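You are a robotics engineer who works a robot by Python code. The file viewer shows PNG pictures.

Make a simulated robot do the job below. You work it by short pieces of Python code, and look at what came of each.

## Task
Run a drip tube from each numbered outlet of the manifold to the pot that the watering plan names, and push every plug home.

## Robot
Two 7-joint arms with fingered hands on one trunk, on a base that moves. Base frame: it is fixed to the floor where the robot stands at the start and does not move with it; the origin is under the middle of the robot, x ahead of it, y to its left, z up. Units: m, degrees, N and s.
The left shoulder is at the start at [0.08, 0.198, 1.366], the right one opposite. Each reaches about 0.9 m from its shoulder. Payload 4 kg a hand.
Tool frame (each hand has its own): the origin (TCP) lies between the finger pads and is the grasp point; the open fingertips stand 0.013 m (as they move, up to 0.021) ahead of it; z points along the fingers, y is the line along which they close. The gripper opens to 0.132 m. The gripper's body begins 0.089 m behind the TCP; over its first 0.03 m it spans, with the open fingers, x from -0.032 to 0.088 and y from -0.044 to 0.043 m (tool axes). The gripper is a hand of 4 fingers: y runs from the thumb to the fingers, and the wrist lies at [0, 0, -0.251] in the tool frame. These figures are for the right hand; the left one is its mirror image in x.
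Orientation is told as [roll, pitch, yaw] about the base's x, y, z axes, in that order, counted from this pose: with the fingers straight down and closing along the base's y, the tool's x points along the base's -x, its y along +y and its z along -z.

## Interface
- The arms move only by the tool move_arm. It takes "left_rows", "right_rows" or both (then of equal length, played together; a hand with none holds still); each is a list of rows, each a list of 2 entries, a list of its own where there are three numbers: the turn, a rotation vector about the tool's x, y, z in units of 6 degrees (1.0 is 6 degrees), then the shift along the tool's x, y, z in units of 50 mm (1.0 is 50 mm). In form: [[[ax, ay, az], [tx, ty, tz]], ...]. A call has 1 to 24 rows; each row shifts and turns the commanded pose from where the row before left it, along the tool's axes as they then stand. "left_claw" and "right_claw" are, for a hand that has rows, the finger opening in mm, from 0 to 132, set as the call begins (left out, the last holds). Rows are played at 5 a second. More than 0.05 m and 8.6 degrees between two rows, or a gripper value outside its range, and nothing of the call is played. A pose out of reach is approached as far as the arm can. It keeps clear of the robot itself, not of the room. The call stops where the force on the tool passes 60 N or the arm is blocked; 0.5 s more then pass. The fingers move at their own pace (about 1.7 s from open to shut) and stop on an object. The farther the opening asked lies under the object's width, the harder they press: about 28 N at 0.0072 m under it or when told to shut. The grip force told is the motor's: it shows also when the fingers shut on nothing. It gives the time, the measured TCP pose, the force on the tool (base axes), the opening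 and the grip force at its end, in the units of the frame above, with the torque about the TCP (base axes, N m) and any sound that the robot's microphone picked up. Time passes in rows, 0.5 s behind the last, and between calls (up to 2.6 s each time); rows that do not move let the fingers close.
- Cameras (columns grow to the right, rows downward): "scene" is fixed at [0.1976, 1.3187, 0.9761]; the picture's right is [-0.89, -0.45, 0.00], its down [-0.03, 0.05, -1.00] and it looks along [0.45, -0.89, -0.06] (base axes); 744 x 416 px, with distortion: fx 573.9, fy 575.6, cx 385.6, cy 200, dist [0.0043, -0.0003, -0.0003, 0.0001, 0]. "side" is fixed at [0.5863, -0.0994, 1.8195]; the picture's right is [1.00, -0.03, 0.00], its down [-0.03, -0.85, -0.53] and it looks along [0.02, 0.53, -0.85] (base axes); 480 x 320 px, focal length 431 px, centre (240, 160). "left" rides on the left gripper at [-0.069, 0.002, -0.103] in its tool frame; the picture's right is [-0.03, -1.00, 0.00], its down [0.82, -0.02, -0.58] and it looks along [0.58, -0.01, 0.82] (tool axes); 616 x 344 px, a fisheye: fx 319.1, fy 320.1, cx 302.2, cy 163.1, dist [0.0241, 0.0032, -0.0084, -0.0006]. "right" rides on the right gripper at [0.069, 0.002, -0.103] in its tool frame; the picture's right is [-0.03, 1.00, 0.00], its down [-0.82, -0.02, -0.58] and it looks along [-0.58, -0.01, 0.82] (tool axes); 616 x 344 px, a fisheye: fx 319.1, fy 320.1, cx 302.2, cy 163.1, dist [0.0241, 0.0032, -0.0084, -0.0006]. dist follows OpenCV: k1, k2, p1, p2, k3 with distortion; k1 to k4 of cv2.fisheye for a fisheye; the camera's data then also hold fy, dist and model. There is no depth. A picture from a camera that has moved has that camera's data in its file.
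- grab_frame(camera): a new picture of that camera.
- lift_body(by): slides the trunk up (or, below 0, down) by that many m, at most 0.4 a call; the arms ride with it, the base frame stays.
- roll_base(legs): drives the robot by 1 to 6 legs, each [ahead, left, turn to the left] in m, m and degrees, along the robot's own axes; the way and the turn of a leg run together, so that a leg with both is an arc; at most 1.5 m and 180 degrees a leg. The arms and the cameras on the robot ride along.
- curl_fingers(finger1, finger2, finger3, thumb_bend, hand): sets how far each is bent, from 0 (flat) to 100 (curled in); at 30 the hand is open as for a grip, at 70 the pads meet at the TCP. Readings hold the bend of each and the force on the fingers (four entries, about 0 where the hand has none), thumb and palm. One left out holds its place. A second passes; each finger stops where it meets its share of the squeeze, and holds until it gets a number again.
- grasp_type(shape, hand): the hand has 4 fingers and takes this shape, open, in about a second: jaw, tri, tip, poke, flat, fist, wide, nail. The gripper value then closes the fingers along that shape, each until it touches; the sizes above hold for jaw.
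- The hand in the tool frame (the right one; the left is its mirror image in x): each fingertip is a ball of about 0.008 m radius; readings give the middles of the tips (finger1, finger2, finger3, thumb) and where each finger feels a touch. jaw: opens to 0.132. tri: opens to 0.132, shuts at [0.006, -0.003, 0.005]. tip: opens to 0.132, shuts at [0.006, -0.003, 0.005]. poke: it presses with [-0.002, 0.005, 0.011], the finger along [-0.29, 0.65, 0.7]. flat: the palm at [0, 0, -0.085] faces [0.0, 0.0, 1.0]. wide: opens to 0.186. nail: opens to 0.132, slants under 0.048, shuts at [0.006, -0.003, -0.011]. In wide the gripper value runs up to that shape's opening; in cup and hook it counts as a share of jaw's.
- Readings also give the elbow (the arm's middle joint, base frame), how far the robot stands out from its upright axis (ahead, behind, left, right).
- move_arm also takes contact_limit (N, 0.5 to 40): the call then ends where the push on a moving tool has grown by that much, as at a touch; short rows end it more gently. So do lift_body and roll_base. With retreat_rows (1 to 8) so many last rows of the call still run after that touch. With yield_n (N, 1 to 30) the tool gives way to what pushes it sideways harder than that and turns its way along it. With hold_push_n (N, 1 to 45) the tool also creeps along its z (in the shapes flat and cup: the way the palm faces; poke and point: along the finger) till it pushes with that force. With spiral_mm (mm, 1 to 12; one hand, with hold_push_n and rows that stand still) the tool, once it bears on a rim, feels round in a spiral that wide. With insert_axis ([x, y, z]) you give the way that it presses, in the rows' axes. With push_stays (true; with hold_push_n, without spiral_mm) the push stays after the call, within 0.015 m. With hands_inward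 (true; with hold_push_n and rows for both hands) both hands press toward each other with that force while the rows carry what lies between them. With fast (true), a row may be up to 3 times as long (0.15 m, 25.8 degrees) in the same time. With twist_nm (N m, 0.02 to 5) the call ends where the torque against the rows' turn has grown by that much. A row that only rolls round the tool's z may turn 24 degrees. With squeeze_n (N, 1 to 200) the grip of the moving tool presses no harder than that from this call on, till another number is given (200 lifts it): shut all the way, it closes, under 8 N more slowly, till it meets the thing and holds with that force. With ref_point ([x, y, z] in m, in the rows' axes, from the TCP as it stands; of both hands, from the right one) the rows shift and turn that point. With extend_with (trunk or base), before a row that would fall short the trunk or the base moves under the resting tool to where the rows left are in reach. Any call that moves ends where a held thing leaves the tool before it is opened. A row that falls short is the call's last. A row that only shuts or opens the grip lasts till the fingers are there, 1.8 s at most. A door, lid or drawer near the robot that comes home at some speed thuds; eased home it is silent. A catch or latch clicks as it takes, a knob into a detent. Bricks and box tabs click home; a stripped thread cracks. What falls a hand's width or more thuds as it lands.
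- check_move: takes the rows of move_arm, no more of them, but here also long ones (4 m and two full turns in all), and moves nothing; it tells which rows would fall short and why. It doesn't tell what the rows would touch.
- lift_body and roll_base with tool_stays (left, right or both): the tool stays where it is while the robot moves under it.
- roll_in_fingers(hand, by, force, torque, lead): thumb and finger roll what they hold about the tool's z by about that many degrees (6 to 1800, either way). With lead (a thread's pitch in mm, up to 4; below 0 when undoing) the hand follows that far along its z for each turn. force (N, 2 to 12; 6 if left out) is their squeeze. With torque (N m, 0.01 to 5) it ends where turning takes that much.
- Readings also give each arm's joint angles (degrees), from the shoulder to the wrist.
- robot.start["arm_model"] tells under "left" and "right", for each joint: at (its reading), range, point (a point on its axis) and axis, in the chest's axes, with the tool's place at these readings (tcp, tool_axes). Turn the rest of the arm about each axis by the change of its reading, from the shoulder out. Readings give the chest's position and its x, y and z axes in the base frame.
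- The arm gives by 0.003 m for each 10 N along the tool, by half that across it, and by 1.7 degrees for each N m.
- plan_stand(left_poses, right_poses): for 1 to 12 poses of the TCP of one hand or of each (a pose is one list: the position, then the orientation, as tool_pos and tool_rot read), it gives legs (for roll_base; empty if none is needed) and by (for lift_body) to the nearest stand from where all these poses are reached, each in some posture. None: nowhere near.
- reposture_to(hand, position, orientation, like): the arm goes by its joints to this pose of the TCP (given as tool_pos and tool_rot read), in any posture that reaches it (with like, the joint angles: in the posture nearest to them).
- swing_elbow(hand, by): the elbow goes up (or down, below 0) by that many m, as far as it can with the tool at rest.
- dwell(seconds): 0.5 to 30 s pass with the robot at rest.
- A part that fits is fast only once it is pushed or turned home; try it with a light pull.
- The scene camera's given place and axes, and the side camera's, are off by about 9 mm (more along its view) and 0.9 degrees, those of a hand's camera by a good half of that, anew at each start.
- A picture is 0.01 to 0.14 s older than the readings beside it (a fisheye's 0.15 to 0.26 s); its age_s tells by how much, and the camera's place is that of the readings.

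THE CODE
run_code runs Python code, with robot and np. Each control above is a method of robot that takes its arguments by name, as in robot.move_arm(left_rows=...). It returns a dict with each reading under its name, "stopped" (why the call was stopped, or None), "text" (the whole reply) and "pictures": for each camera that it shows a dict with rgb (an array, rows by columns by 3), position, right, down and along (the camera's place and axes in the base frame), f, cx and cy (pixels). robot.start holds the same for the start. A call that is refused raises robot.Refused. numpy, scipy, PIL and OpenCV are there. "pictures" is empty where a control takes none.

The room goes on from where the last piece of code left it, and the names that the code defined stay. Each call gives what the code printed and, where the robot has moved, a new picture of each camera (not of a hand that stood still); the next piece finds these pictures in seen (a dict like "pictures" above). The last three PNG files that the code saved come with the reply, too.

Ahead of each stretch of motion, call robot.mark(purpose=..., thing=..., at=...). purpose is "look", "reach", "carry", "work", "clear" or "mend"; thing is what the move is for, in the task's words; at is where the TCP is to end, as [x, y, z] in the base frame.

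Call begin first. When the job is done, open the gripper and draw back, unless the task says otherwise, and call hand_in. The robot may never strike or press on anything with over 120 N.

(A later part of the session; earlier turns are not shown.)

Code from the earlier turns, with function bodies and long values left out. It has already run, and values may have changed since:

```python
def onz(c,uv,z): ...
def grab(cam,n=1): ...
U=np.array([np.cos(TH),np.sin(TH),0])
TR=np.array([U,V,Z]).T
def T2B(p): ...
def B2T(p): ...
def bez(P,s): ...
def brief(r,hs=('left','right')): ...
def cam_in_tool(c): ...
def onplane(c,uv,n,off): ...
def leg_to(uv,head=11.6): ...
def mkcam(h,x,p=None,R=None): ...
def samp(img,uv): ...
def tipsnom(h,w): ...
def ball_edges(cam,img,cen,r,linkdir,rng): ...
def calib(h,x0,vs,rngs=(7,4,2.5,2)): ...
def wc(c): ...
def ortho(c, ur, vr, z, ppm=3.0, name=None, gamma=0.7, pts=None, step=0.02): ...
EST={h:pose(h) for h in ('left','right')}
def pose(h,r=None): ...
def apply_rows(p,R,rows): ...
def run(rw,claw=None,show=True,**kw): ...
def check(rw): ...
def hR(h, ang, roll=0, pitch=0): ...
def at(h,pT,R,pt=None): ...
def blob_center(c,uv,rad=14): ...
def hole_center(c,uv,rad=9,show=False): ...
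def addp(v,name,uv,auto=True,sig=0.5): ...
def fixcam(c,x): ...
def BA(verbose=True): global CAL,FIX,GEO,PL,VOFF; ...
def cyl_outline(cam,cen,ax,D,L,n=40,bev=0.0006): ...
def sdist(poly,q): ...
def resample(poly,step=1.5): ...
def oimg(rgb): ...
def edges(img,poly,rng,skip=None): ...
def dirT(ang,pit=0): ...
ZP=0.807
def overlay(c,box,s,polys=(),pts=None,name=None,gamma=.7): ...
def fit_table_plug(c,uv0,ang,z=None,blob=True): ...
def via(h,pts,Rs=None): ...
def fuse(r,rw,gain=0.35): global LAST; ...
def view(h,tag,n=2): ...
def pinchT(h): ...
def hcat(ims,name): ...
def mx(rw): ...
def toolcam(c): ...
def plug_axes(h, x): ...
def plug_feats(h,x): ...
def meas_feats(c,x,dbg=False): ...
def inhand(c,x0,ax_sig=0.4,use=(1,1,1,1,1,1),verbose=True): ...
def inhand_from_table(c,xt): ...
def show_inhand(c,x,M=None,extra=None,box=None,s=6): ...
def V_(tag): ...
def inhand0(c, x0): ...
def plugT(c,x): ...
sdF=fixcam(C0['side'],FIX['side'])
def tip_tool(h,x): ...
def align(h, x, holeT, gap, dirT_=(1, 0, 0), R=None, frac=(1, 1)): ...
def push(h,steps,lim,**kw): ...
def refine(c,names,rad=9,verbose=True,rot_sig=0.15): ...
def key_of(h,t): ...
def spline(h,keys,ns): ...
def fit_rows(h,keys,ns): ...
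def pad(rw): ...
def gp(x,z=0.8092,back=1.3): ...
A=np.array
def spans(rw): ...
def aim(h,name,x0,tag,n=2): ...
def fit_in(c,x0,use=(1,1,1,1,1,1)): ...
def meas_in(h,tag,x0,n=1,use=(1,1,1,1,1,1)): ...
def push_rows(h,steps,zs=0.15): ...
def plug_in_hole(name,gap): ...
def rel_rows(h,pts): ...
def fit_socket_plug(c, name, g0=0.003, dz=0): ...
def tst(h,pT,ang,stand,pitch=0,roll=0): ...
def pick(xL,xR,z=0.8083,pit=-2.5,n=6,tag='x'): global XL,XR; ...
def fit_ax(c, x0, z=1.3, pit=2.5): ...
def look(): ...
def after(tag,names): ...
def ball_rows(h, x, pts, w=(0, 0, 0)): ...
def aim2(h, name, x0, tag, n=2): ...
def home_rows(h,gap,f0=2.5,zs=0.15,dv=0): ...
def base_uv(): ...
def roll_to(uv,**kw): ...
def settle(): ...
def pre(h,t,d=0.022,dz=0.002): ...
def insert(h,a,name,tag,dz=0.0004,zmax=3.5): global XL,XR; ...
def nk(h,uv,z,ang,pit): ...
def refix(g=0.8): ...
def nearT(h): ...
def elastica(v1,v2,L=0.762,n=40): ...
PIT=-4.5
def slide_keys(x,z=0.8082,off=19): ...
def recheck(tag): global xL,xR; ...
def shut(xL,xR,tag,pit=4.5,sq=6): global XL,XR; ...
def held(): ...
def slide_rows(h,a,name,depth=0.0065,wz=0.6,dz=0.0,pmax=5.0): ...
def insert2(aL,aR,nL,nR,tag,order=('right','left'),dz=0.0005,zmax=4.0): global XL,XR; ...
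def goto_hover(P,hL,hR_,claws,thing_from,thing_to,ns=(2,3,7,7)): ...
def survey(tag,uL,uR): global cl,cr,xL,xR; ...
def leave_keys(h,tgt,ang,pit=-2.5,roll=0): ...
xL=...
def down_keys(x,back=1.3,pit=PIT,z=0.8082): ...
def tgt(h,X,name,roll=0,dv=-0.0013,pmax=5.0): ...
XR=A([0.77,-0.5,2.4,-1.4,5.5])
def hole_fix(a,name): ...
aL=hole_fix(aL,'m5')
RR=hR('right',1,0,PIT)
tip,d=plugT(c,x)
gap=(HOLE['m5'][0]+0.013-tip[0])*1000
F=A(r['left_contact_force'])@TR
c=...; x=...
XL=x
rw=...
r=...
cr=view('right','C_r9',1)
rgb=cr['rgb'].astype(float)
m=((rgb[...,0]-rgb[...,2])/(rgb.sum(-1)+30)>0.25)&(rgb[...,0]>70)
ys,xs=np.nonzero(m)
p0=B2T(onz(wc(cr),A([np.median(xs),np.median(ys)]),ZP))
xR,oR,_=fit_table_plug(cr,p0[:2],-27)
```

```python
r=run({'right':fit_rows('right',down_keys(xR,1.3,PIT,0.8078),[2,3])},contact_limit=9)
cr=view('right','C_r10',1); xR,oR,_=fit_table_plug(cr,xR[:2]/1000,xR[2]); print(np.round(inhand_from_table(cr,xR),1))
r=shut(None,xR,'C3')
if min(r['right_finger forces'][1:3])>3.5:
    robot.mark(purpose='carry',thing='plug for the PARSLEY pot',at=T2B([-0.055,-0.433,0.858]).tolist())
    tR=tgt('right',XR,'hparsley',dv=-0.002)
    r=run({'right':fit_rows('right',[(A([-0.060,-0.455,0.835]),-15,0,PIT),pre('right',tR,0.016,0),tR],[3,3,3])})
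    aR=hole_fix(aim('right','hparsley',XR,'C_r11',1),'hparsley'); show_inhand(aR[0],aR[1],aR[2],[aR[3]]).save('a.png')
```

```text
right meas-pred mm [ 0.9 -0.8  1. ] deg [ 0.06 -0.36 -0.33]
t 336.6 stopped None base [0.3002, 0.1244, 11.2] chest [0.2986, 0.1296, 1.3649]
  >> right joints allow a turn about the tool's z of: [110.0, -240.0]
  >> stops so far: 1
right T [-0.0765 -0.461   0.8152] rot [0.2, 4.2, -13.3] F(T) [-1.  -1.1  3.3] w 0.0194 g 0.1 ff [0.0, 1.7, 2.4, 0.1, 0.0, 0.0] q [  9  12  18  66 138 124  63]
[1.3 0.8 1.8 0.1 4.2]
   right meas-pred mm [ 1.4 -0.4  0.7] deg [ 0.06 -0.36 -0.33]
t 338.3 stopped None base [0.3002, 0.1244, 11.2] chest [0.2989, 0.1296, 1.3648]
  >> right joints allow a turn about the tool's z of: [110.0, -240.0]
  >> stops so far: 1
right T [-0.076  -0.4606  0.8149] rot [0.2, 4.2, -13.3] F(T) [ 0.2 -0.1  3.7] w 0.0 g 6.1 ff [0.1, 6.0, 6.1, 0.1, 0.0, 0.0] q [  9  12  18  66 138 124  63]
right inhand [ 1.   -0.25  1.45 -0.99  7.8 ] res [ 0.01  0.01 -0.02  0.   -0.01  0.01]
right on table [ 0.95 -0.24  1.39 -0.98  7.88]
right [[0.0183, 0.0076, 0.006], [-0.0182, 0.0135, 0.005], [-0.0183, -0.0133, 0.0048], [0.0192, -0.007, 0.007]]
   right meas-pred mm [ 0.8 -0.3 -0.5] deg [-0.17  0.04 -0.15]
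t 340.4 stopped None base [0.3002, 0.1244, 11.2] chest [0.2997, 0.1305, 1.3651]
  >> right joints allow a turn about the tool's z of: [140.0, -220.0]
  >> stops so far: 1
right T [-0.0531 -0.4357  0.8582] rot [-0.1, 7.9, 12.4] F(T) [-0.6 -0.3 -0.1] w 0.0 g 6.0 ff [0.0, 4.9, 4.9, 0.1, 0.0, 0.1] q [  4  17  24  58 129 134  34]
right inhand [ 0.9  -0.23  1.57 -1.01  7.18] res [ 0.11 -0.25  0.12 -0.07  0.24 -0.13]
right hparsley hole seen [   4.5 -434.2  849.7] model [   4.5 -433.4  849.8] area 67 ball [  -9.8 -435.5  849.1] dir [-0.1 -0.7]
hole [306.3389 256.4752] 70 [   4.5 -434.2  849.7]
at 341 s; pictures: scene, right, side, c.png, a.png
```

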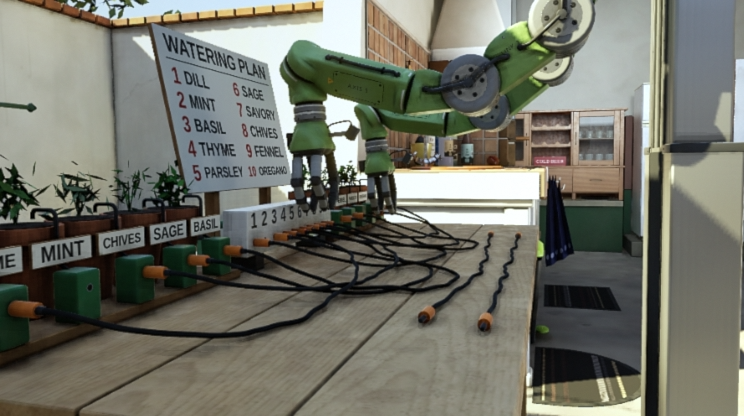

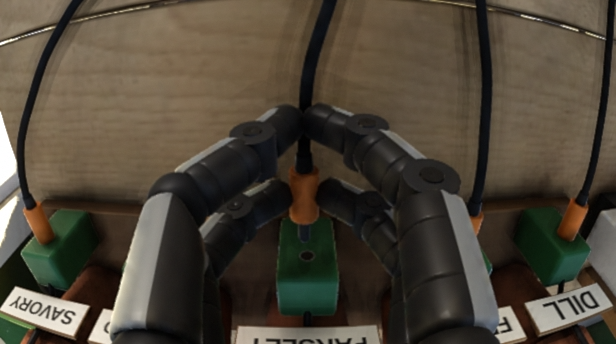

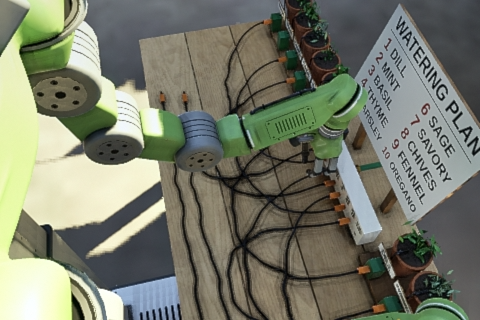

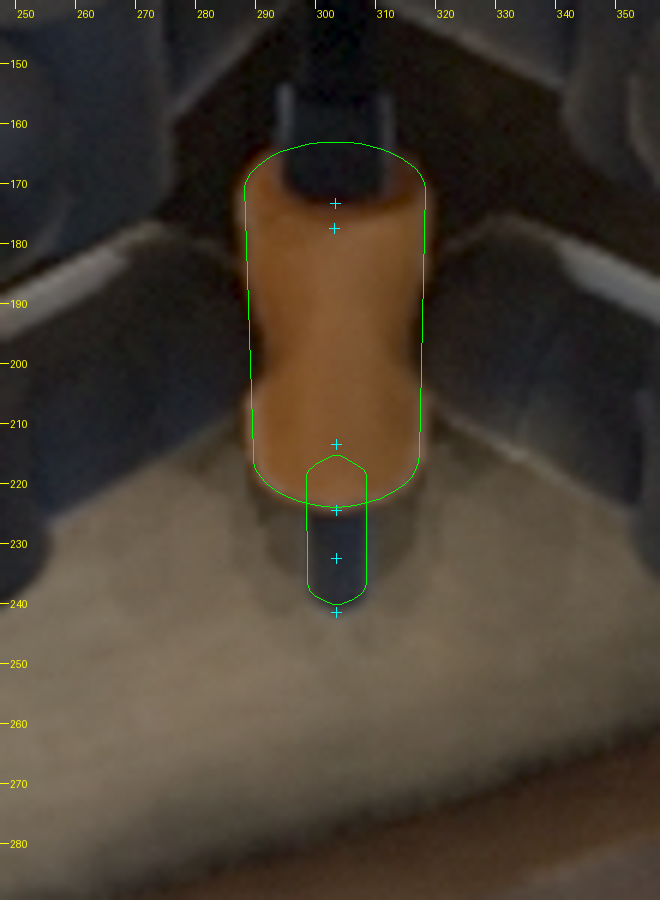

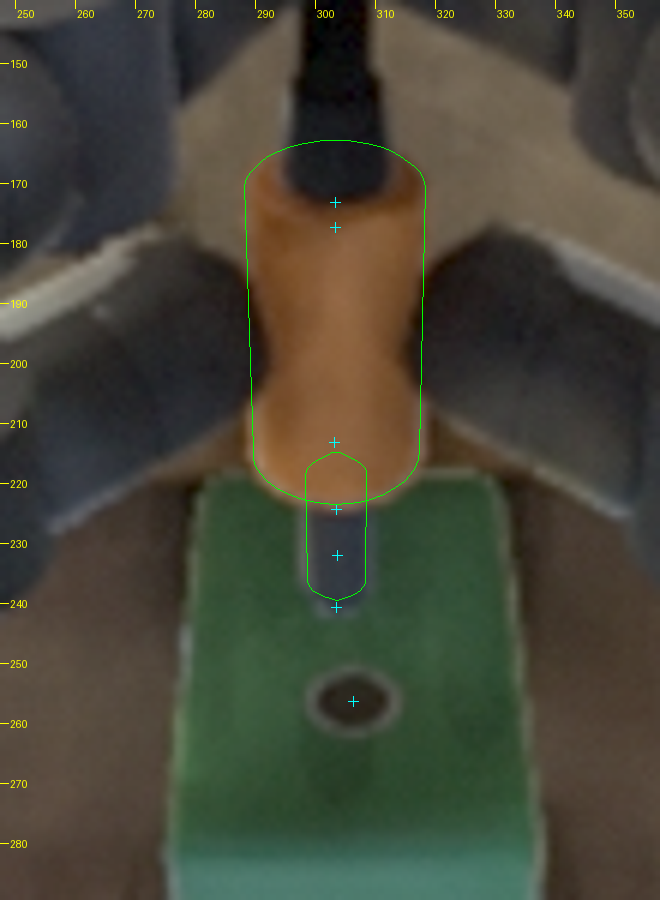

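```python
robot.mark(purpose='work',thing='plug of tube 5 into the PARSLEY pot',at=T2B([-0.014,-0.435,0.85]).tolist())
print(insert('right',aR,'hparsley','C_r12',0.0003))
```

```text
right du,dv,dz [21.3  1.4  0.9] turn [-0.  -0.6  0.1]
   right meas-pred mm [-0.9  0.1 -0.3] deg [ 0.1   0.08 -0.1 ]
t 342.6 stopped None base [0.3001, 0.1244, 11.2] chest [0.3001, 0.1293, 1.366]
  >> right joints allow a turn about the tool's z of: [130.0, -220.0]
  >> stops so far: 1
right T [-0.0334 -0.4342  0.8587] rot [0.1, 7.4, 12.5] F(T) [-3.  -0.2  0.9] w 0.0 g 6.0 ff [0.0, 4.9, 5.5, 0.0, 0.0, 0.0] q [  4  22  20  54 132 131  37]
right inhand [ 0.89 -0.26  2.18 -1.49  9.4 ] res [ 0.02 -0.02  0.   -0.    0.    0.  ]
ball [ 0.0104 -0.4344  0.8501] gap 7.1
   right meas-pred mm [-0.4  0.2 -1.2] deg [ 0.1   0.18 -0.2 ]
t 344.5 stopped None base [0.3004, 0.1244, 11.3] chest [0.2998, 0.1293, 1.366]
  >> right joints allow a turn about the tool's z of: [130.0, -220.0]
  >> heard: snap
  >> stops so far: 1
right T [-0.0267 -0.434   0.8585] rot [0.1, 7.5, 12.4] F(T) [-6.8 -1.4  3. ] w 0.0 g 20.0 ff [0.0, 17.7, 20.1, 0.0, 0.0, 0.1] q [  4  24  19  53 133 130  38]
right inhand [ 0.92 -1.    5.54 -1.1   0.37] res [-0.04  0.03 -0.    0.   -0.   -0.  ]
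ball [ 0.0165 -0.4349  0.8424]
True
at 345 s; pictures: scene, right, side
```

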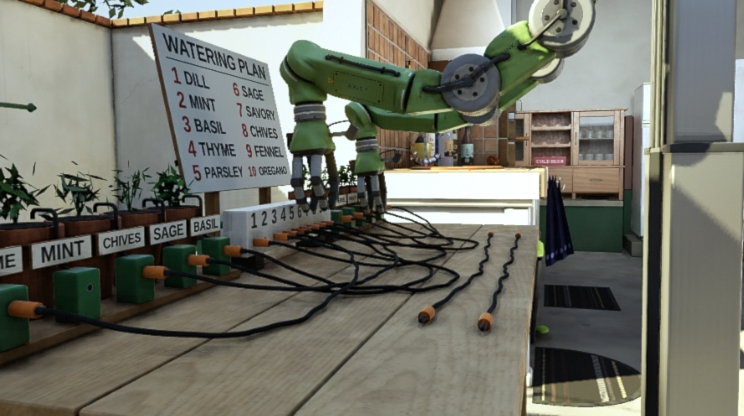

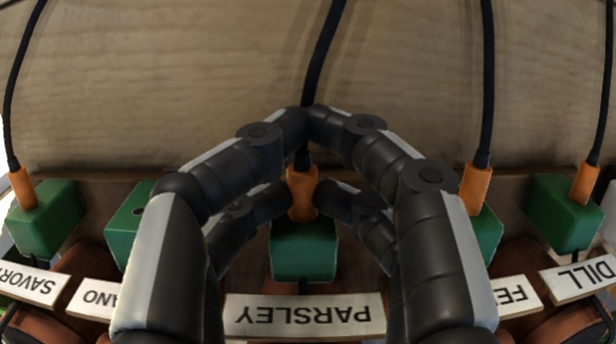

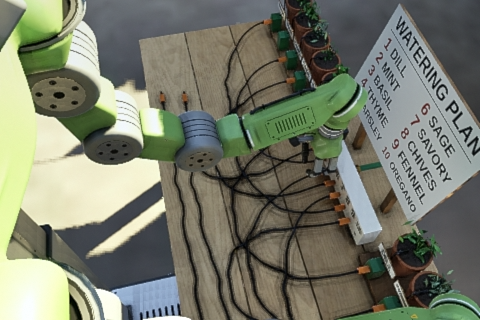

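```python
cd=grab('side',2); s=dict(sdF); s['rgb']=cd['rgb']; ortho(s,(-0.46,0.06),(-0.5,0.68),0.81,1.25,'b.png',step=0.05)
```

```text
at 345 s; pictures: b.png
```

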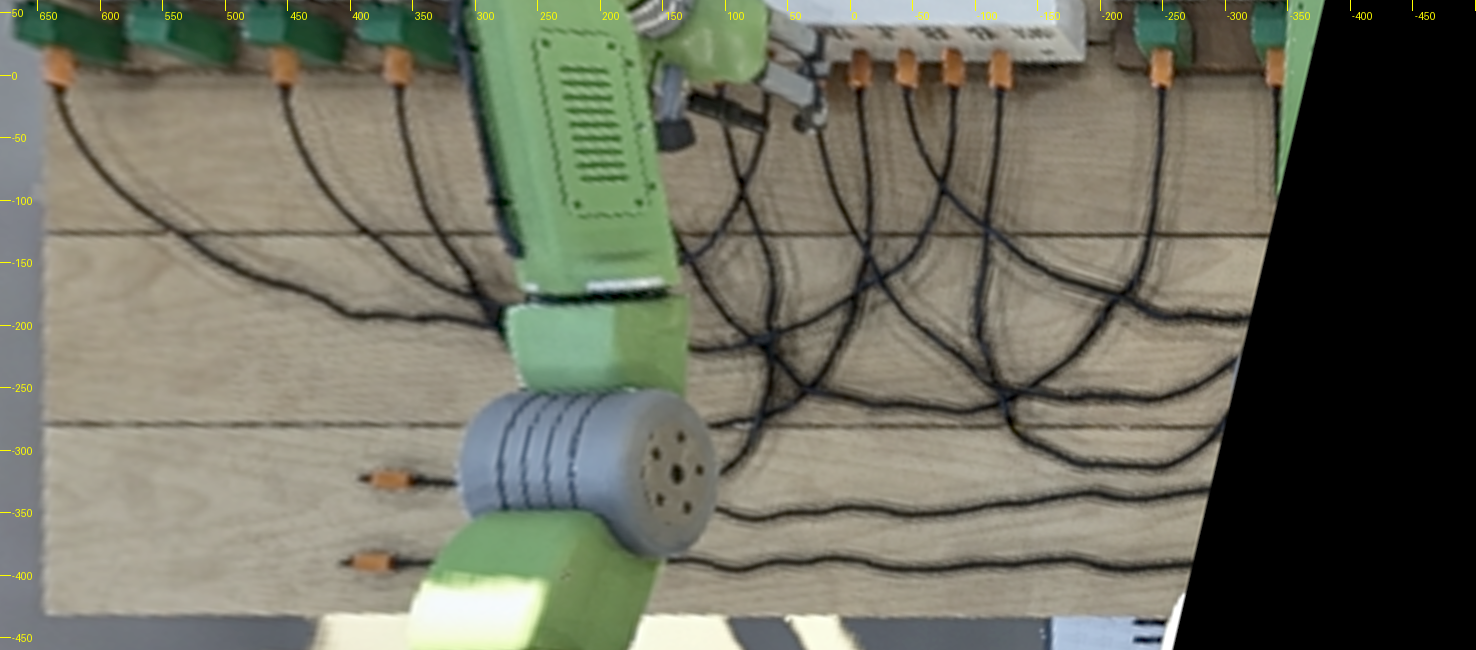

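```python
P=(-0.665,-0.008); D=np.r_[A(P)-base_uv(),0]
tL=A([-0.323,0.379,0.875])-D; tR=A([-0.324,-0.396,0.875])-D
pL=pinchT('left'); print(pL,tL,tR)
p0=key_of('left',dict(p=EST['left'][0],R=EST['left'][1]))[0]
kL=[(p0+[-0.002,0,0],0,0,0),((p0+tL)/2+[0,0,0.012],44,0,PIT/2),(tL,88,0,PIT)]
kR=leave_keys('right',tR,-88,PIT)
rw=pad({'left':fit_rows('left',kL,[3,8,8]),'right':fit_rows('right',kR,[2,3,7,7])}); print(mx(rw))
if check(rw):
    robot.mark(purpose='clear',thing='plug in the PARSLEY pot',at=T2B(tR).tolist())
    r=run(rw,claw=dict(left=19,right=19),squeeze_n=6)
    if not r['stopped']:
        robot.mark(purpose='reach',thing='ninth drip tube (for 2 MINT)',at=T2B([-0.323,0.35,0.816]).tolist())
        roll_to(P)
        survey('B0',(-0.323,0.369,88),(-0.324,-0.386,-88))
```

```text
[-0.03    0.0073  0.8966] [-0.2465  0.1883  0.875 ] [-0.2475 -0.5867  0.875 ]
{'left': (np.float64(7.3), 21, 20), 'right': (np.float64(7.7), 24, 20)}
every row is in reach
   left meas-pred mm [-3.1 -1.   2.2] deg [-0.21 -0.19  0.02]
   right meas-pred mm [ 1.6 -0.4 -2.1] deg [ 0.31 -0.19 -0.12]
t 349.7 stopped None base [0.3002, 0.1244, 11.2] chest [0.2985, 0.1295, 1.3717]
  >> left joints allow a turn about the tool's z of: [240.0, -100.0]
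  >> right joints allow a turn about the tool's z of: [100.0, -270.0]
  >> stops so far: 1
left T [-0.2502  0.1698  0.8836] rot [0.2, -4.7, -80.4] F(T) [0.5 0.1 0.4] w 0.0196 g 0.1 ff [0.0, 0.0, 0.1, 0.0, 0.1, 0.0] q [ 36 -18  33  96 122 150  82]
right T [-0.2465 -0.5696  0.8793] rot [0.2, 4.8, -76.5] F(T) [-0.2  0.  -0.2] w 0.0192 g 0.0 ff [0.1, 0.1, 0.0, 0.0, 0.0, 0.0] q [ 36 -14  27  99 121 151  80]
t 352.0 stopped None base [0.1809, 0.3018, 11.7] chest [0.186, 0.3055, 1.3728]
  >> stops so far: 1
left T [-0.3248  0.3643  0.884 ] rot [0.1, -4.8, -80.2] F(T) [ 0.4 -0.3 -0.5] w 0.0196 g 0.1 ff [0.0, 0.1, 0.0, 0.0, 0.1, 0.0] q [ 36 -18  33  96 122 150  81]
right T [-0.3208 -0.3747  0.8825] rot [0.1, 4.5, -76.3] F(T) [0.2 0.7 0.9] w 0.0192 g 0.0 ff [0.0, 0.1, 0.1, 0.0, 0.1, 0.0] q [ 36 -14  27  99 121 152  80]
base [-0.6645 -0.0032] [-0.3244  0.382   0.8769] [-0.3211 -0.3922  0.8753]
[-324.4094  369.4635   87.489 ] [-327.7589 -382.9825  -87.4679]
at 352 s; pictures: scene, right, left, side, a.png, b.png
```

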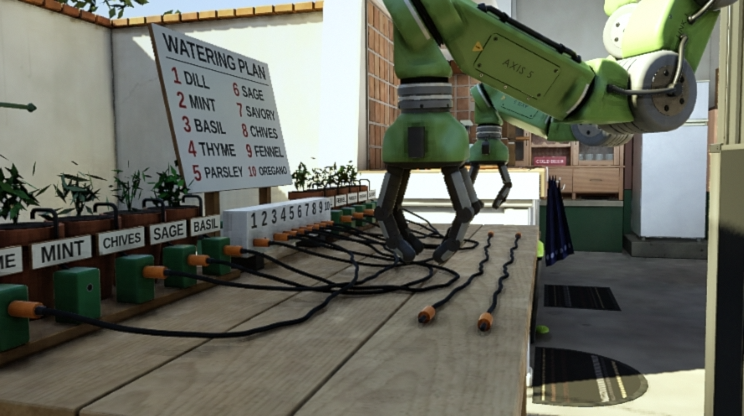

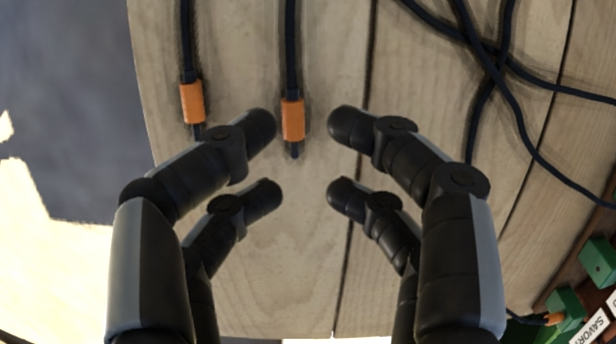

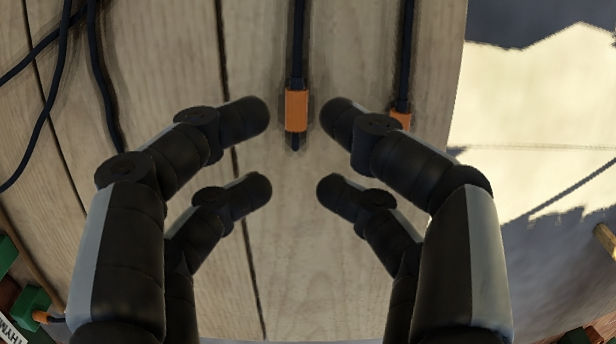

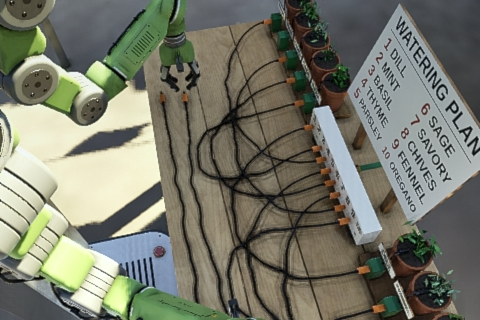

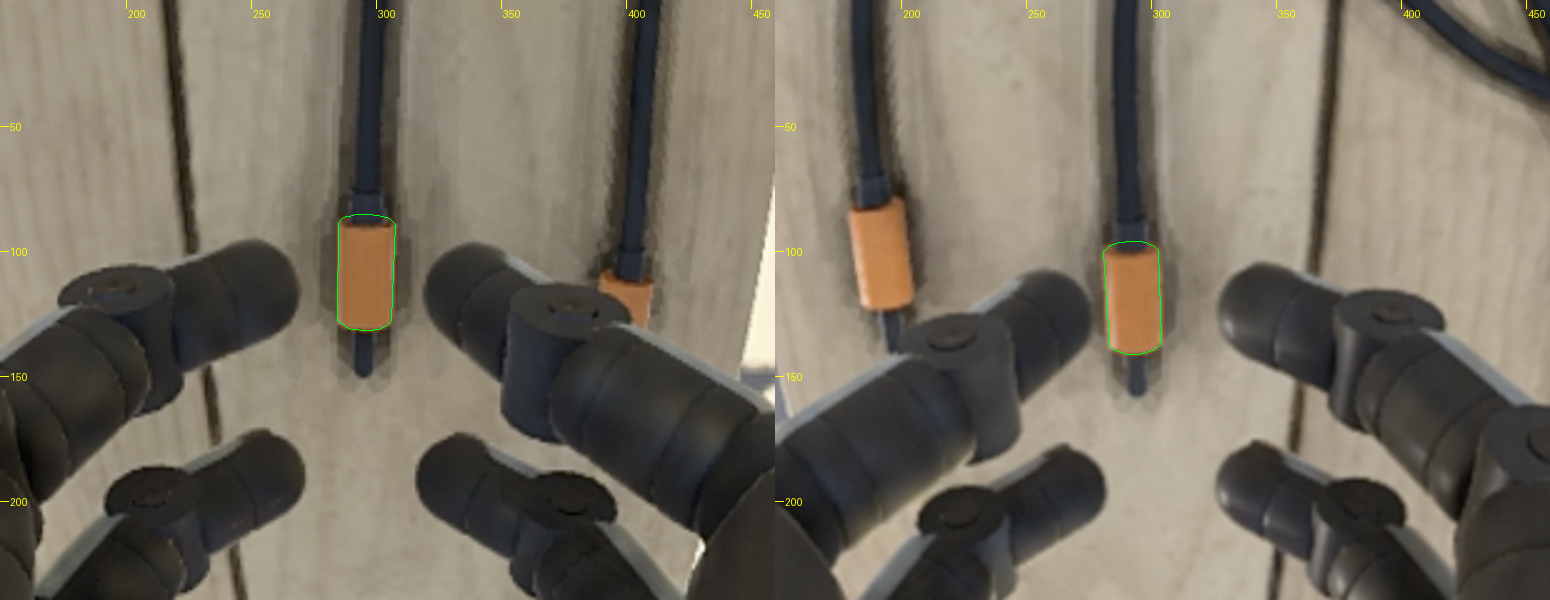

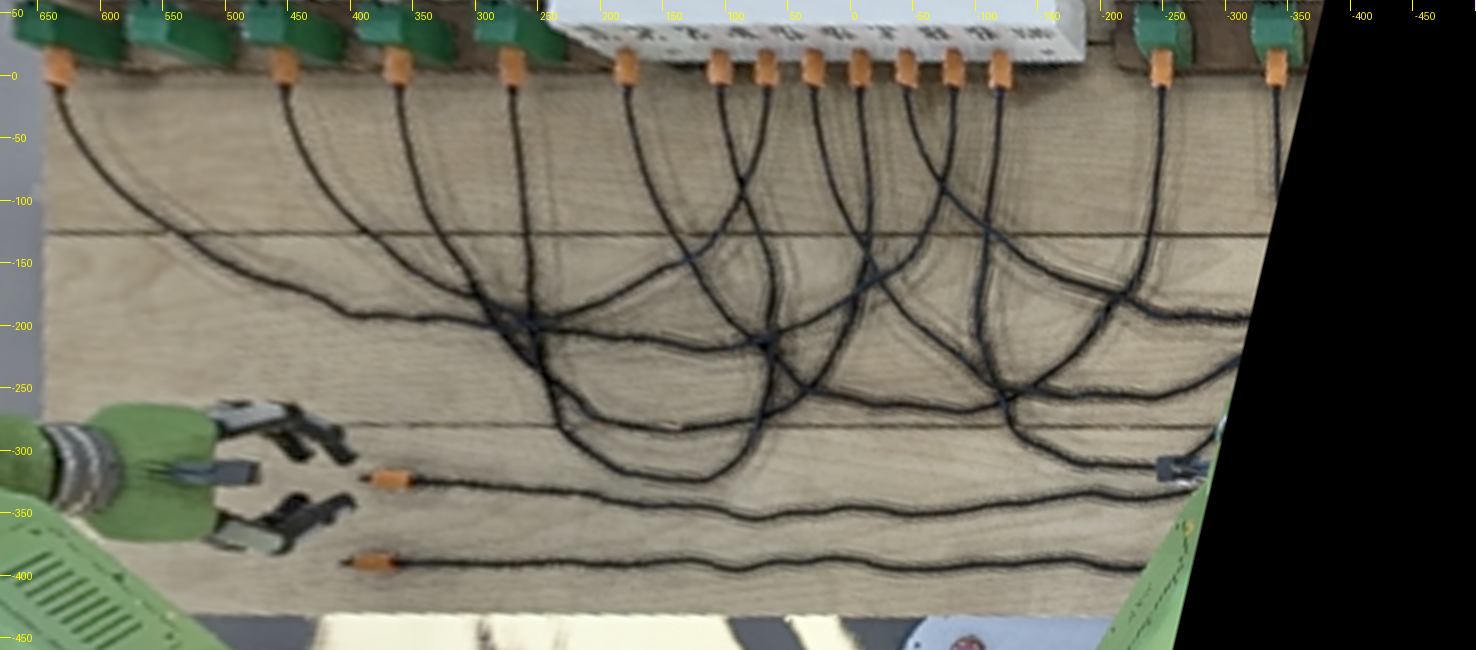

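```python
cl=view('left','B1l'); cr=view('right','B1r')
xL,oL,_=fit_table_plug(cl,xL[:2]/1000,xL[2]); xR,oR,_=fit_table_plug(cr,xR[:2]/1000,xR[2]); print(xL,xR)
rw=pad({'left':fit_rows('left',down_keys(xL,1.6,PIT),[3,3]),'right':fit_rows('right',down_keys(xR,2.8,-3.5),[3,3])}); print(mx(rw))
robot.mark(purpose='reach',thing='plugs of the ninth drip tube',at=T2B(gp(xL)+[0,-0.018,0.007]).tolist())
r=run(rw,claw=dict(left=19,right=19),contact_limit=9)
recheck('B2')
```

```text
[-324.3981  369.4709   87.6966] [-327.7655 -382.9815  -87.2405]
{'left': (np.float64(0.2), 24, 6), 'right': (np.float64(0.5), 24, 6)}
   left meas-pred mm [0.4 0.  0.5] deg [-0.21 -0.19 -0.18]
   right meas-pred mm [1.  0.1 0.7] deg [ 0.01 -0.2  -0.17]
t 355.3 stopped None base [0.181, 0.3016, 11.7] chest [0.1843, 0.3038, 1.371]
  >> left joints allow a turn about the tool's z of: [280.0, -70.0]
  >> right joints allow a turn about the tool's z of: [70.0, -270.0]
  >> stops so far: 1
left T [-0.3248  0.3504  0.8151] rot [0.2, -4.7, -80.9] F(T) [ 0.5 -1.6  4.3] w 0.0196 g 0.1 ff [0.0, 2.7, 1.0, 0.0, 0.0, 0.0] q [ 34 -14  19  96 137 130  97]
right T [-0.3278 -0.3624  0.815 ] rot [0.2, 3.5, -75.8] F(T) [0.8 1.6 7.2] w 0.0195 g 0.0 ff [0.2, 2.9, 4.5, 0.1, 0.0, 0.1] q [ 34 -12  14 100 136 130  97]
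[-324.2831  368.9654   87.8775] [-327.7687 -383.6324  -87.7611]
[1.2 0.3 1.5 0.4 4.7] [ 3.7 -1.   1.7 -0.3  3.5]
at 355 s; pictures: scene, right, left, side
```

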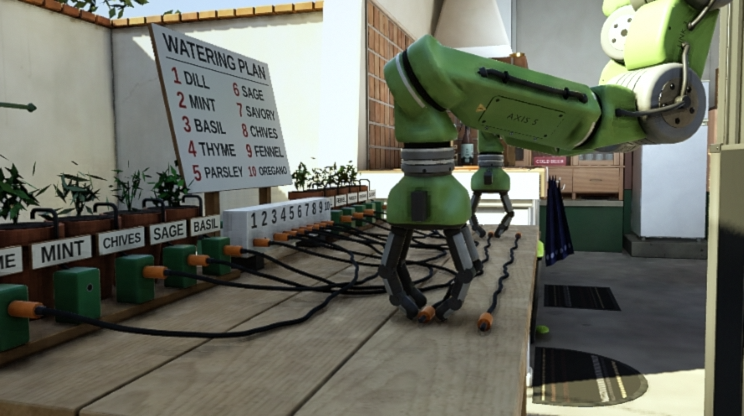

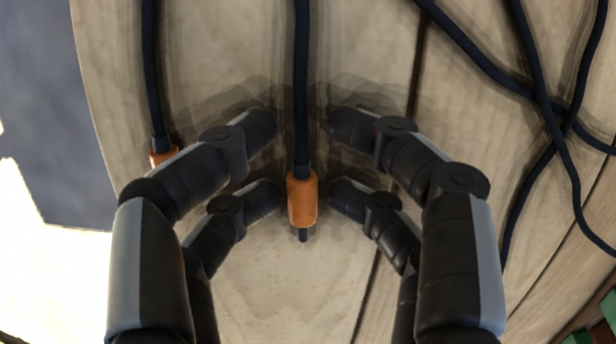

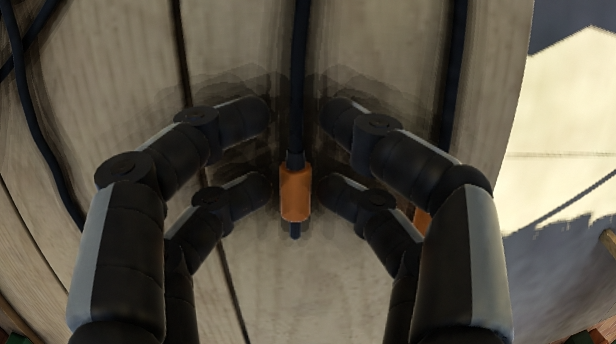

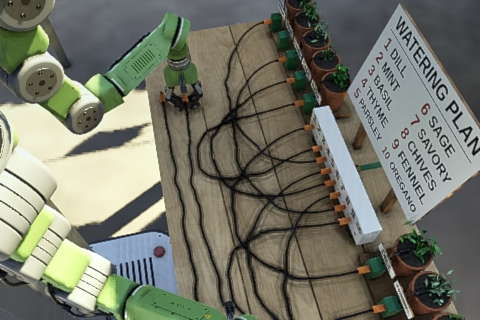

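```python
r=shut(xL,xR,'B3'); print(XL,XR,held())
```

```text
left meas-pred mm [ 0.8 -0.1  0.1] deg [ 0.19 -0.21 -0.08]
   right meas-pred mm [ 1.8 -0.7  1.8] deg [ 0.01 -0.3  -0.08]
t 357.0 stopped None base [0.181, 0.3016, 11.7] chest [0.1844, 0.3038, 1.3722]
  >> left joints allow a turn about the tool's z of: [280.0, -70.0]
  >> right joints allow a turn about the tool's z of: [70.0, -270.0]
  >> stops so far: 1
left T [-0.3244  0.3503  0.8147] rot [0.2, -4.3, -80.8] F(T) [-0.3 -0.   4.9] w 0.0002 g 6.0 ff [0.0, 4.9, 5.3, 0.1, 0.0, 0.1] q [ 34 -14  19  96 137 130  98]
right T [-0.3269 -0.3633  0.8161] rot [0.3, 3.5, -75.7] F(T) [1.5 1.  7.4] w 0.0 g 6.2 ff [1.8, 7.9, 5.4, 0.1, 0.5, 0.0] q [ 34 -12  14 100 136 130  97]
left inhand [ 1.27 -0.16  1.78 -0.06  8.63] res [-0.16  0.47 -0.18  0.    0.   -0.  ]
left on table [ 0.97 -0.15  1.43 -0.06  8.49]
left [[-0.018, 0.0069, 0.0071], [0.0178, 0.0128, 0.0048], [0.0169, -0.0127, 0.0047], [-0.0179, -0.007, 0.006]]
right inhand [ 2.83 -0.73  1.05 -2.73  6.14] res [-0.05  0.14 -0.08 -0.06  0.15 -0.09]
right on table [ 3.16 -0.74  1.41 -2.77  6.35]
right [[0.0177, 0.0088, 0.0073], [-0.0173, 0.0115, 0.0057], [-0.0179, -0.013, 0.0053], [0.0182, -0.007, 0.007]]
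[ 0.9728 -0.1512  1.4296 -0.0645  8.4937] [ 3.1602 -0.7423  1.411  -2.7694  6.3454] True
at 357 s; pictures: scene, right, left, side, c.png
```

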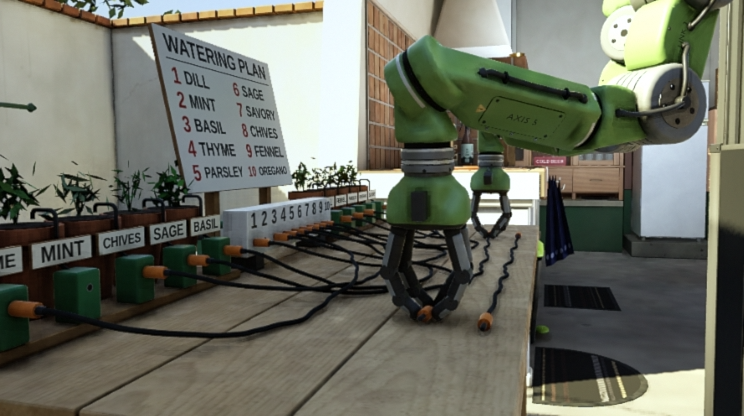

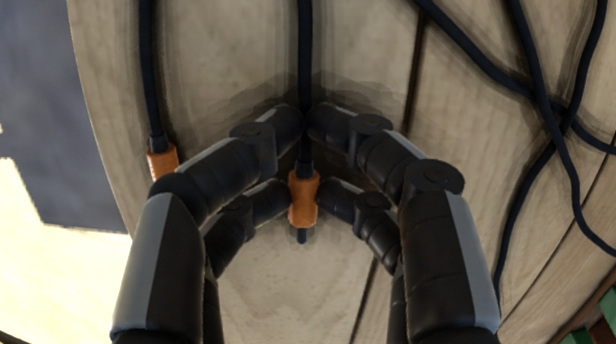

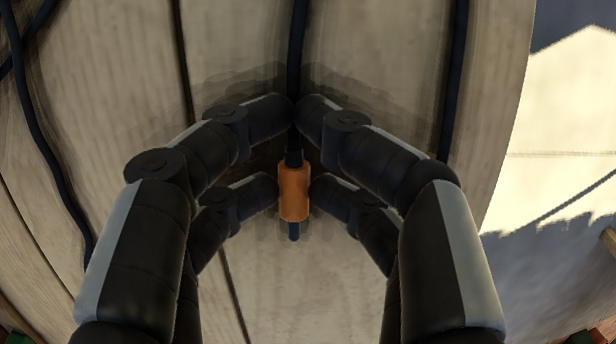

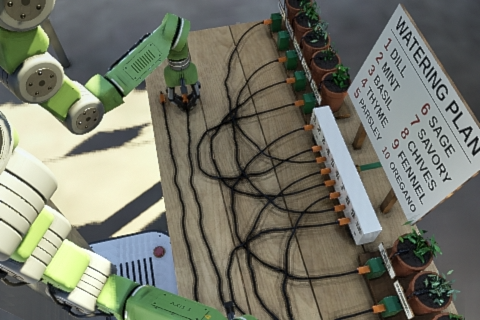

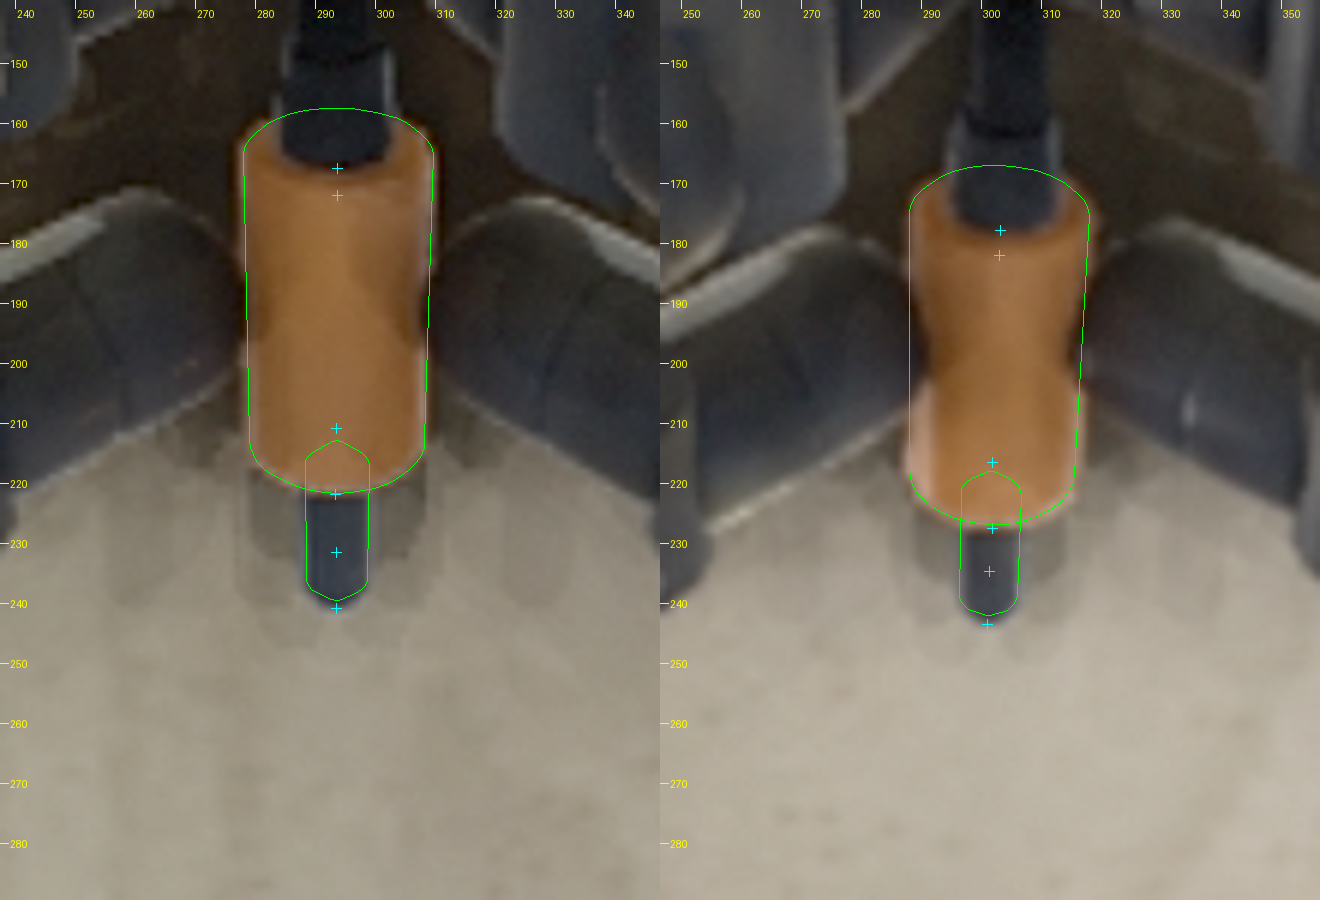

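```python
def carry(Q,keysL,keysR,nL,nR,tag,thing,ns=(4,4,4,3,3)):
    global aL,aR
    pl=key_of('left',dict(p=EST['left'][0],R=EST['left'][1]))[0]; pr=key_of('right',dict(p=EST['right'][0],R=EST['right'][1]))[0]
    sp=pl[1]-pr[1]; dv=(sp-0.744)/2; print('span',sp)
    kl=[(pl+[0,-dv*0.3,0.02],87.5,0,-1),([pl[0],pl[1]-dv,0.926],87,0,10)]
    kr=[(pr+[0,dv*0.3,0.02],-87.5,0,-1),([pr[0],pr[1]+dv,0.926],-87,0,10)]
    rw=pad({'left':fit_rows('left',kl,[2,4]),'right':fit_rows('right',kr,[2,4])}); print(mx(rw))
    if not check(rw): return
    robot.mark(purpose='carry',thing=thing,at=T2B(HOLE[nL]+[-0.06,0,0.008]).tolist())
    r=run(rw,squeeze_n=6)
    if r['stopped'] or not held(): print('STOP after lift'); return
    roll_to(Q)
    if not held(): print('STOP after roll'); return
    tL=tgt('left',XL,nL,0); tR=tgt('right',XR,nR,0)
    rw=pad({'left':fit_rows('left',keysL(tL),ns),'right':fit_rows('right',keysR(tR),ns)}); print(mx(rw),spans(rw)[1])
    if not check(rw): return
    r=run(rw)
    if r['stopped'] or not held(): print('STOP after lay'); return
    aL=hole_fix(aim('left',nL,XL,tag+'l',1),nL); aR=hole_fix(aim('right',nR,XR,tag+'r',1),nR)
    hcat([show_inhand(a[0],a[1],a[2],extra=[a[3]]) for a in (aL,aR)],'c.png')
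kLB=lambda t:[([-0.20,0.610,0.915],64,0,10),([-0.13,0.578,0.90],40,0,7),([-0.086,0.537,0.875],16,0,0),pre('left',t),t]
kRB=lambda t:[([-0.20,-0.070,0.915],-64,0,10),([-0.13,0.015,0.90],-40,0,7),([-0.084,0.098,0.885],-15,0,0),pre('right',t,0.02,0.003),t]
print(HOLE['hmint'],HOLE['m2'],HOLE['m1'],HOLE['m3'])
carry((-0.59,0.25),kLB,kRB,'hmint','m2','B4','ninth drip tube to outlet 2 and the MINT pot')
```

```text
[0.0043 0.5067 0.8498] [0.0047 0.1187 0.8498] [0.0047 0.1547 0.8498] [0.0047 0.0827 0.8498]
span 0.7480569448954868
{'left': (np.float64(3.3), 31, 6), 'right': (np.float64(3.3), 31, 6)}
every row is in reach
   left meas-pred mm [ 0.4 -1.  -2.6] deg [-0.19  0.11  0.12]
   right meas-pred mm [-0.  -3.3 -1.5] deg [ 0.11 -0.19  0.23]
t 359.3 stopped None base [0.181, 0.3016, 11.7] chest [0.1858, 0.3029, 1.3657]
  >> left joints allow a turn about the tool's z of: [120.0, -90.0]
  >> right joints allow a turn about the tool's z of: [90.0, -150.0]
  >> stops so far: 1
left T [-0.325   0.3463  0.9252] rot [-0.1, 9.8, -81.3] F(T) [-0.7 -0.2  0.2] w 0.0002 g 6.1 ff [0.0, 4.8, 4.7, 0.0, 0.1, 0.1] q [ 23 -26  38 107 107 152  86]
right T [-0.3289 -0.3629  0.9263] rot [0.2, -9.9, -75.2] F(T) [0.2 1.3 0.2] w 0.0 g 6.2 ff [0.1, 5.4, 4.8, 0.0, 0.1, 0.0] q [ 24 -24  34 110 106 154  83]
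t 368.8 stopped None base [0.2088, 0.5713, 11.9] chest [0.2082, 0.5701, 1.3668]
  >> stops so far: 1
left T [-0.2514  0.604   0.9248] rot [-0.1, 9.8, -81.3] F(T) [-0.2 -1.5 -0.3] w 0.0002 g 6.1 ff [0.0, 4.9, 4.7, 0.1, 0.1, 0.0] q [ 23 -26  38 107 107 152  86]
right T [-0.2543 -0.1058  0.9272] rot [0.2, -10.0, -75.2] F(T) [-0.7  1.4 -0.3] w 0.0 g 5.7 ff [0.1, 5.4, 4.9, 0.0, 0.0, 0.0] q [ 24 -24  34 110 106 154  83]
base [-0.5896  0.2515] [-0.2501  0.6217  0.924 ] [-0.253  -0.1243  0.9251]
{'left': (np.float64(7.4), 19, 18), 'right': (np.float64(7.6), 28, 18)} [738. 722. 702. 680. 656. 626. 594. 563. 531. 496. 464. 439. 417. 396. 388. 388. 388. 388.]
every row is in reach
   left meas-pred mm [ 0.8 -1.9  0.9] deg [-0.1  -0.06 -0.15]
   right meas-pred mm [ 0.5  0.7 -0. ] deg [-0.06  0.1  -0.15]
t 372.9 stopped None base [0.2089, 0.571, 11.9] chest [0.2101, 0.569, 1.3659]
  >> left joints allow a turn about the tool's z of: [220.0, -140.0]
  >> right joints allow a turn about the tool's z of: [130.0, -230.0]
  >> stops so far: 1
left T [-0.0532  0.5037  0.8598] rot [0.1, -8.4, -168.5] F(T) [ 0.5 -0.1  0. ] w 0.0002 g 5.8 ff [0.0, 4.8, 4.7, 0.1, 0.0, 0.0] q [  7  18  24  57 129 135  33]
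right T [-0.0558  0.1179  0.8574] rot [0.0, 5.1, 14.2] F(T) [ 0.3 -0.4 -0.1] w 0.0 g 6.2 ff [0.0, 5.4, 4.9, 0.1, 0.0, 0.0] q [ -8  17  18  66 131 134  46]
left inhand [ 1.07 -0.22  2.29  0.3   7.55] res [-0.2   0.58 -0.17  0.   -0.   -0.  ]
left hmint hole seen [  4.3 506.4 849.7] model [  4.3 506.7 849.8] area 74 ball [ -9.9 504.8 848.8] dir [ 0.3 -0.9]
hole [296.8463 256.2547] 75 [  4.3 506.4 849.7]
right inhand [ 3.12 -0.98  1.6  -2.53  5.1 ] res [ 0.08 -0.2   0.11  0.03 -0.07  0.04]
right m2 hole seen [  4.7 118.  848.8] model [  4.7 118.7 849.8] area 100 ball [ -9.7 117.5 849. ] dir [0.2 0.1]
hole [301.1991 255.9562] 102 [  4.7 118.  848.8]
at 374 s; pictures: scene, right, left, side, c.png
```

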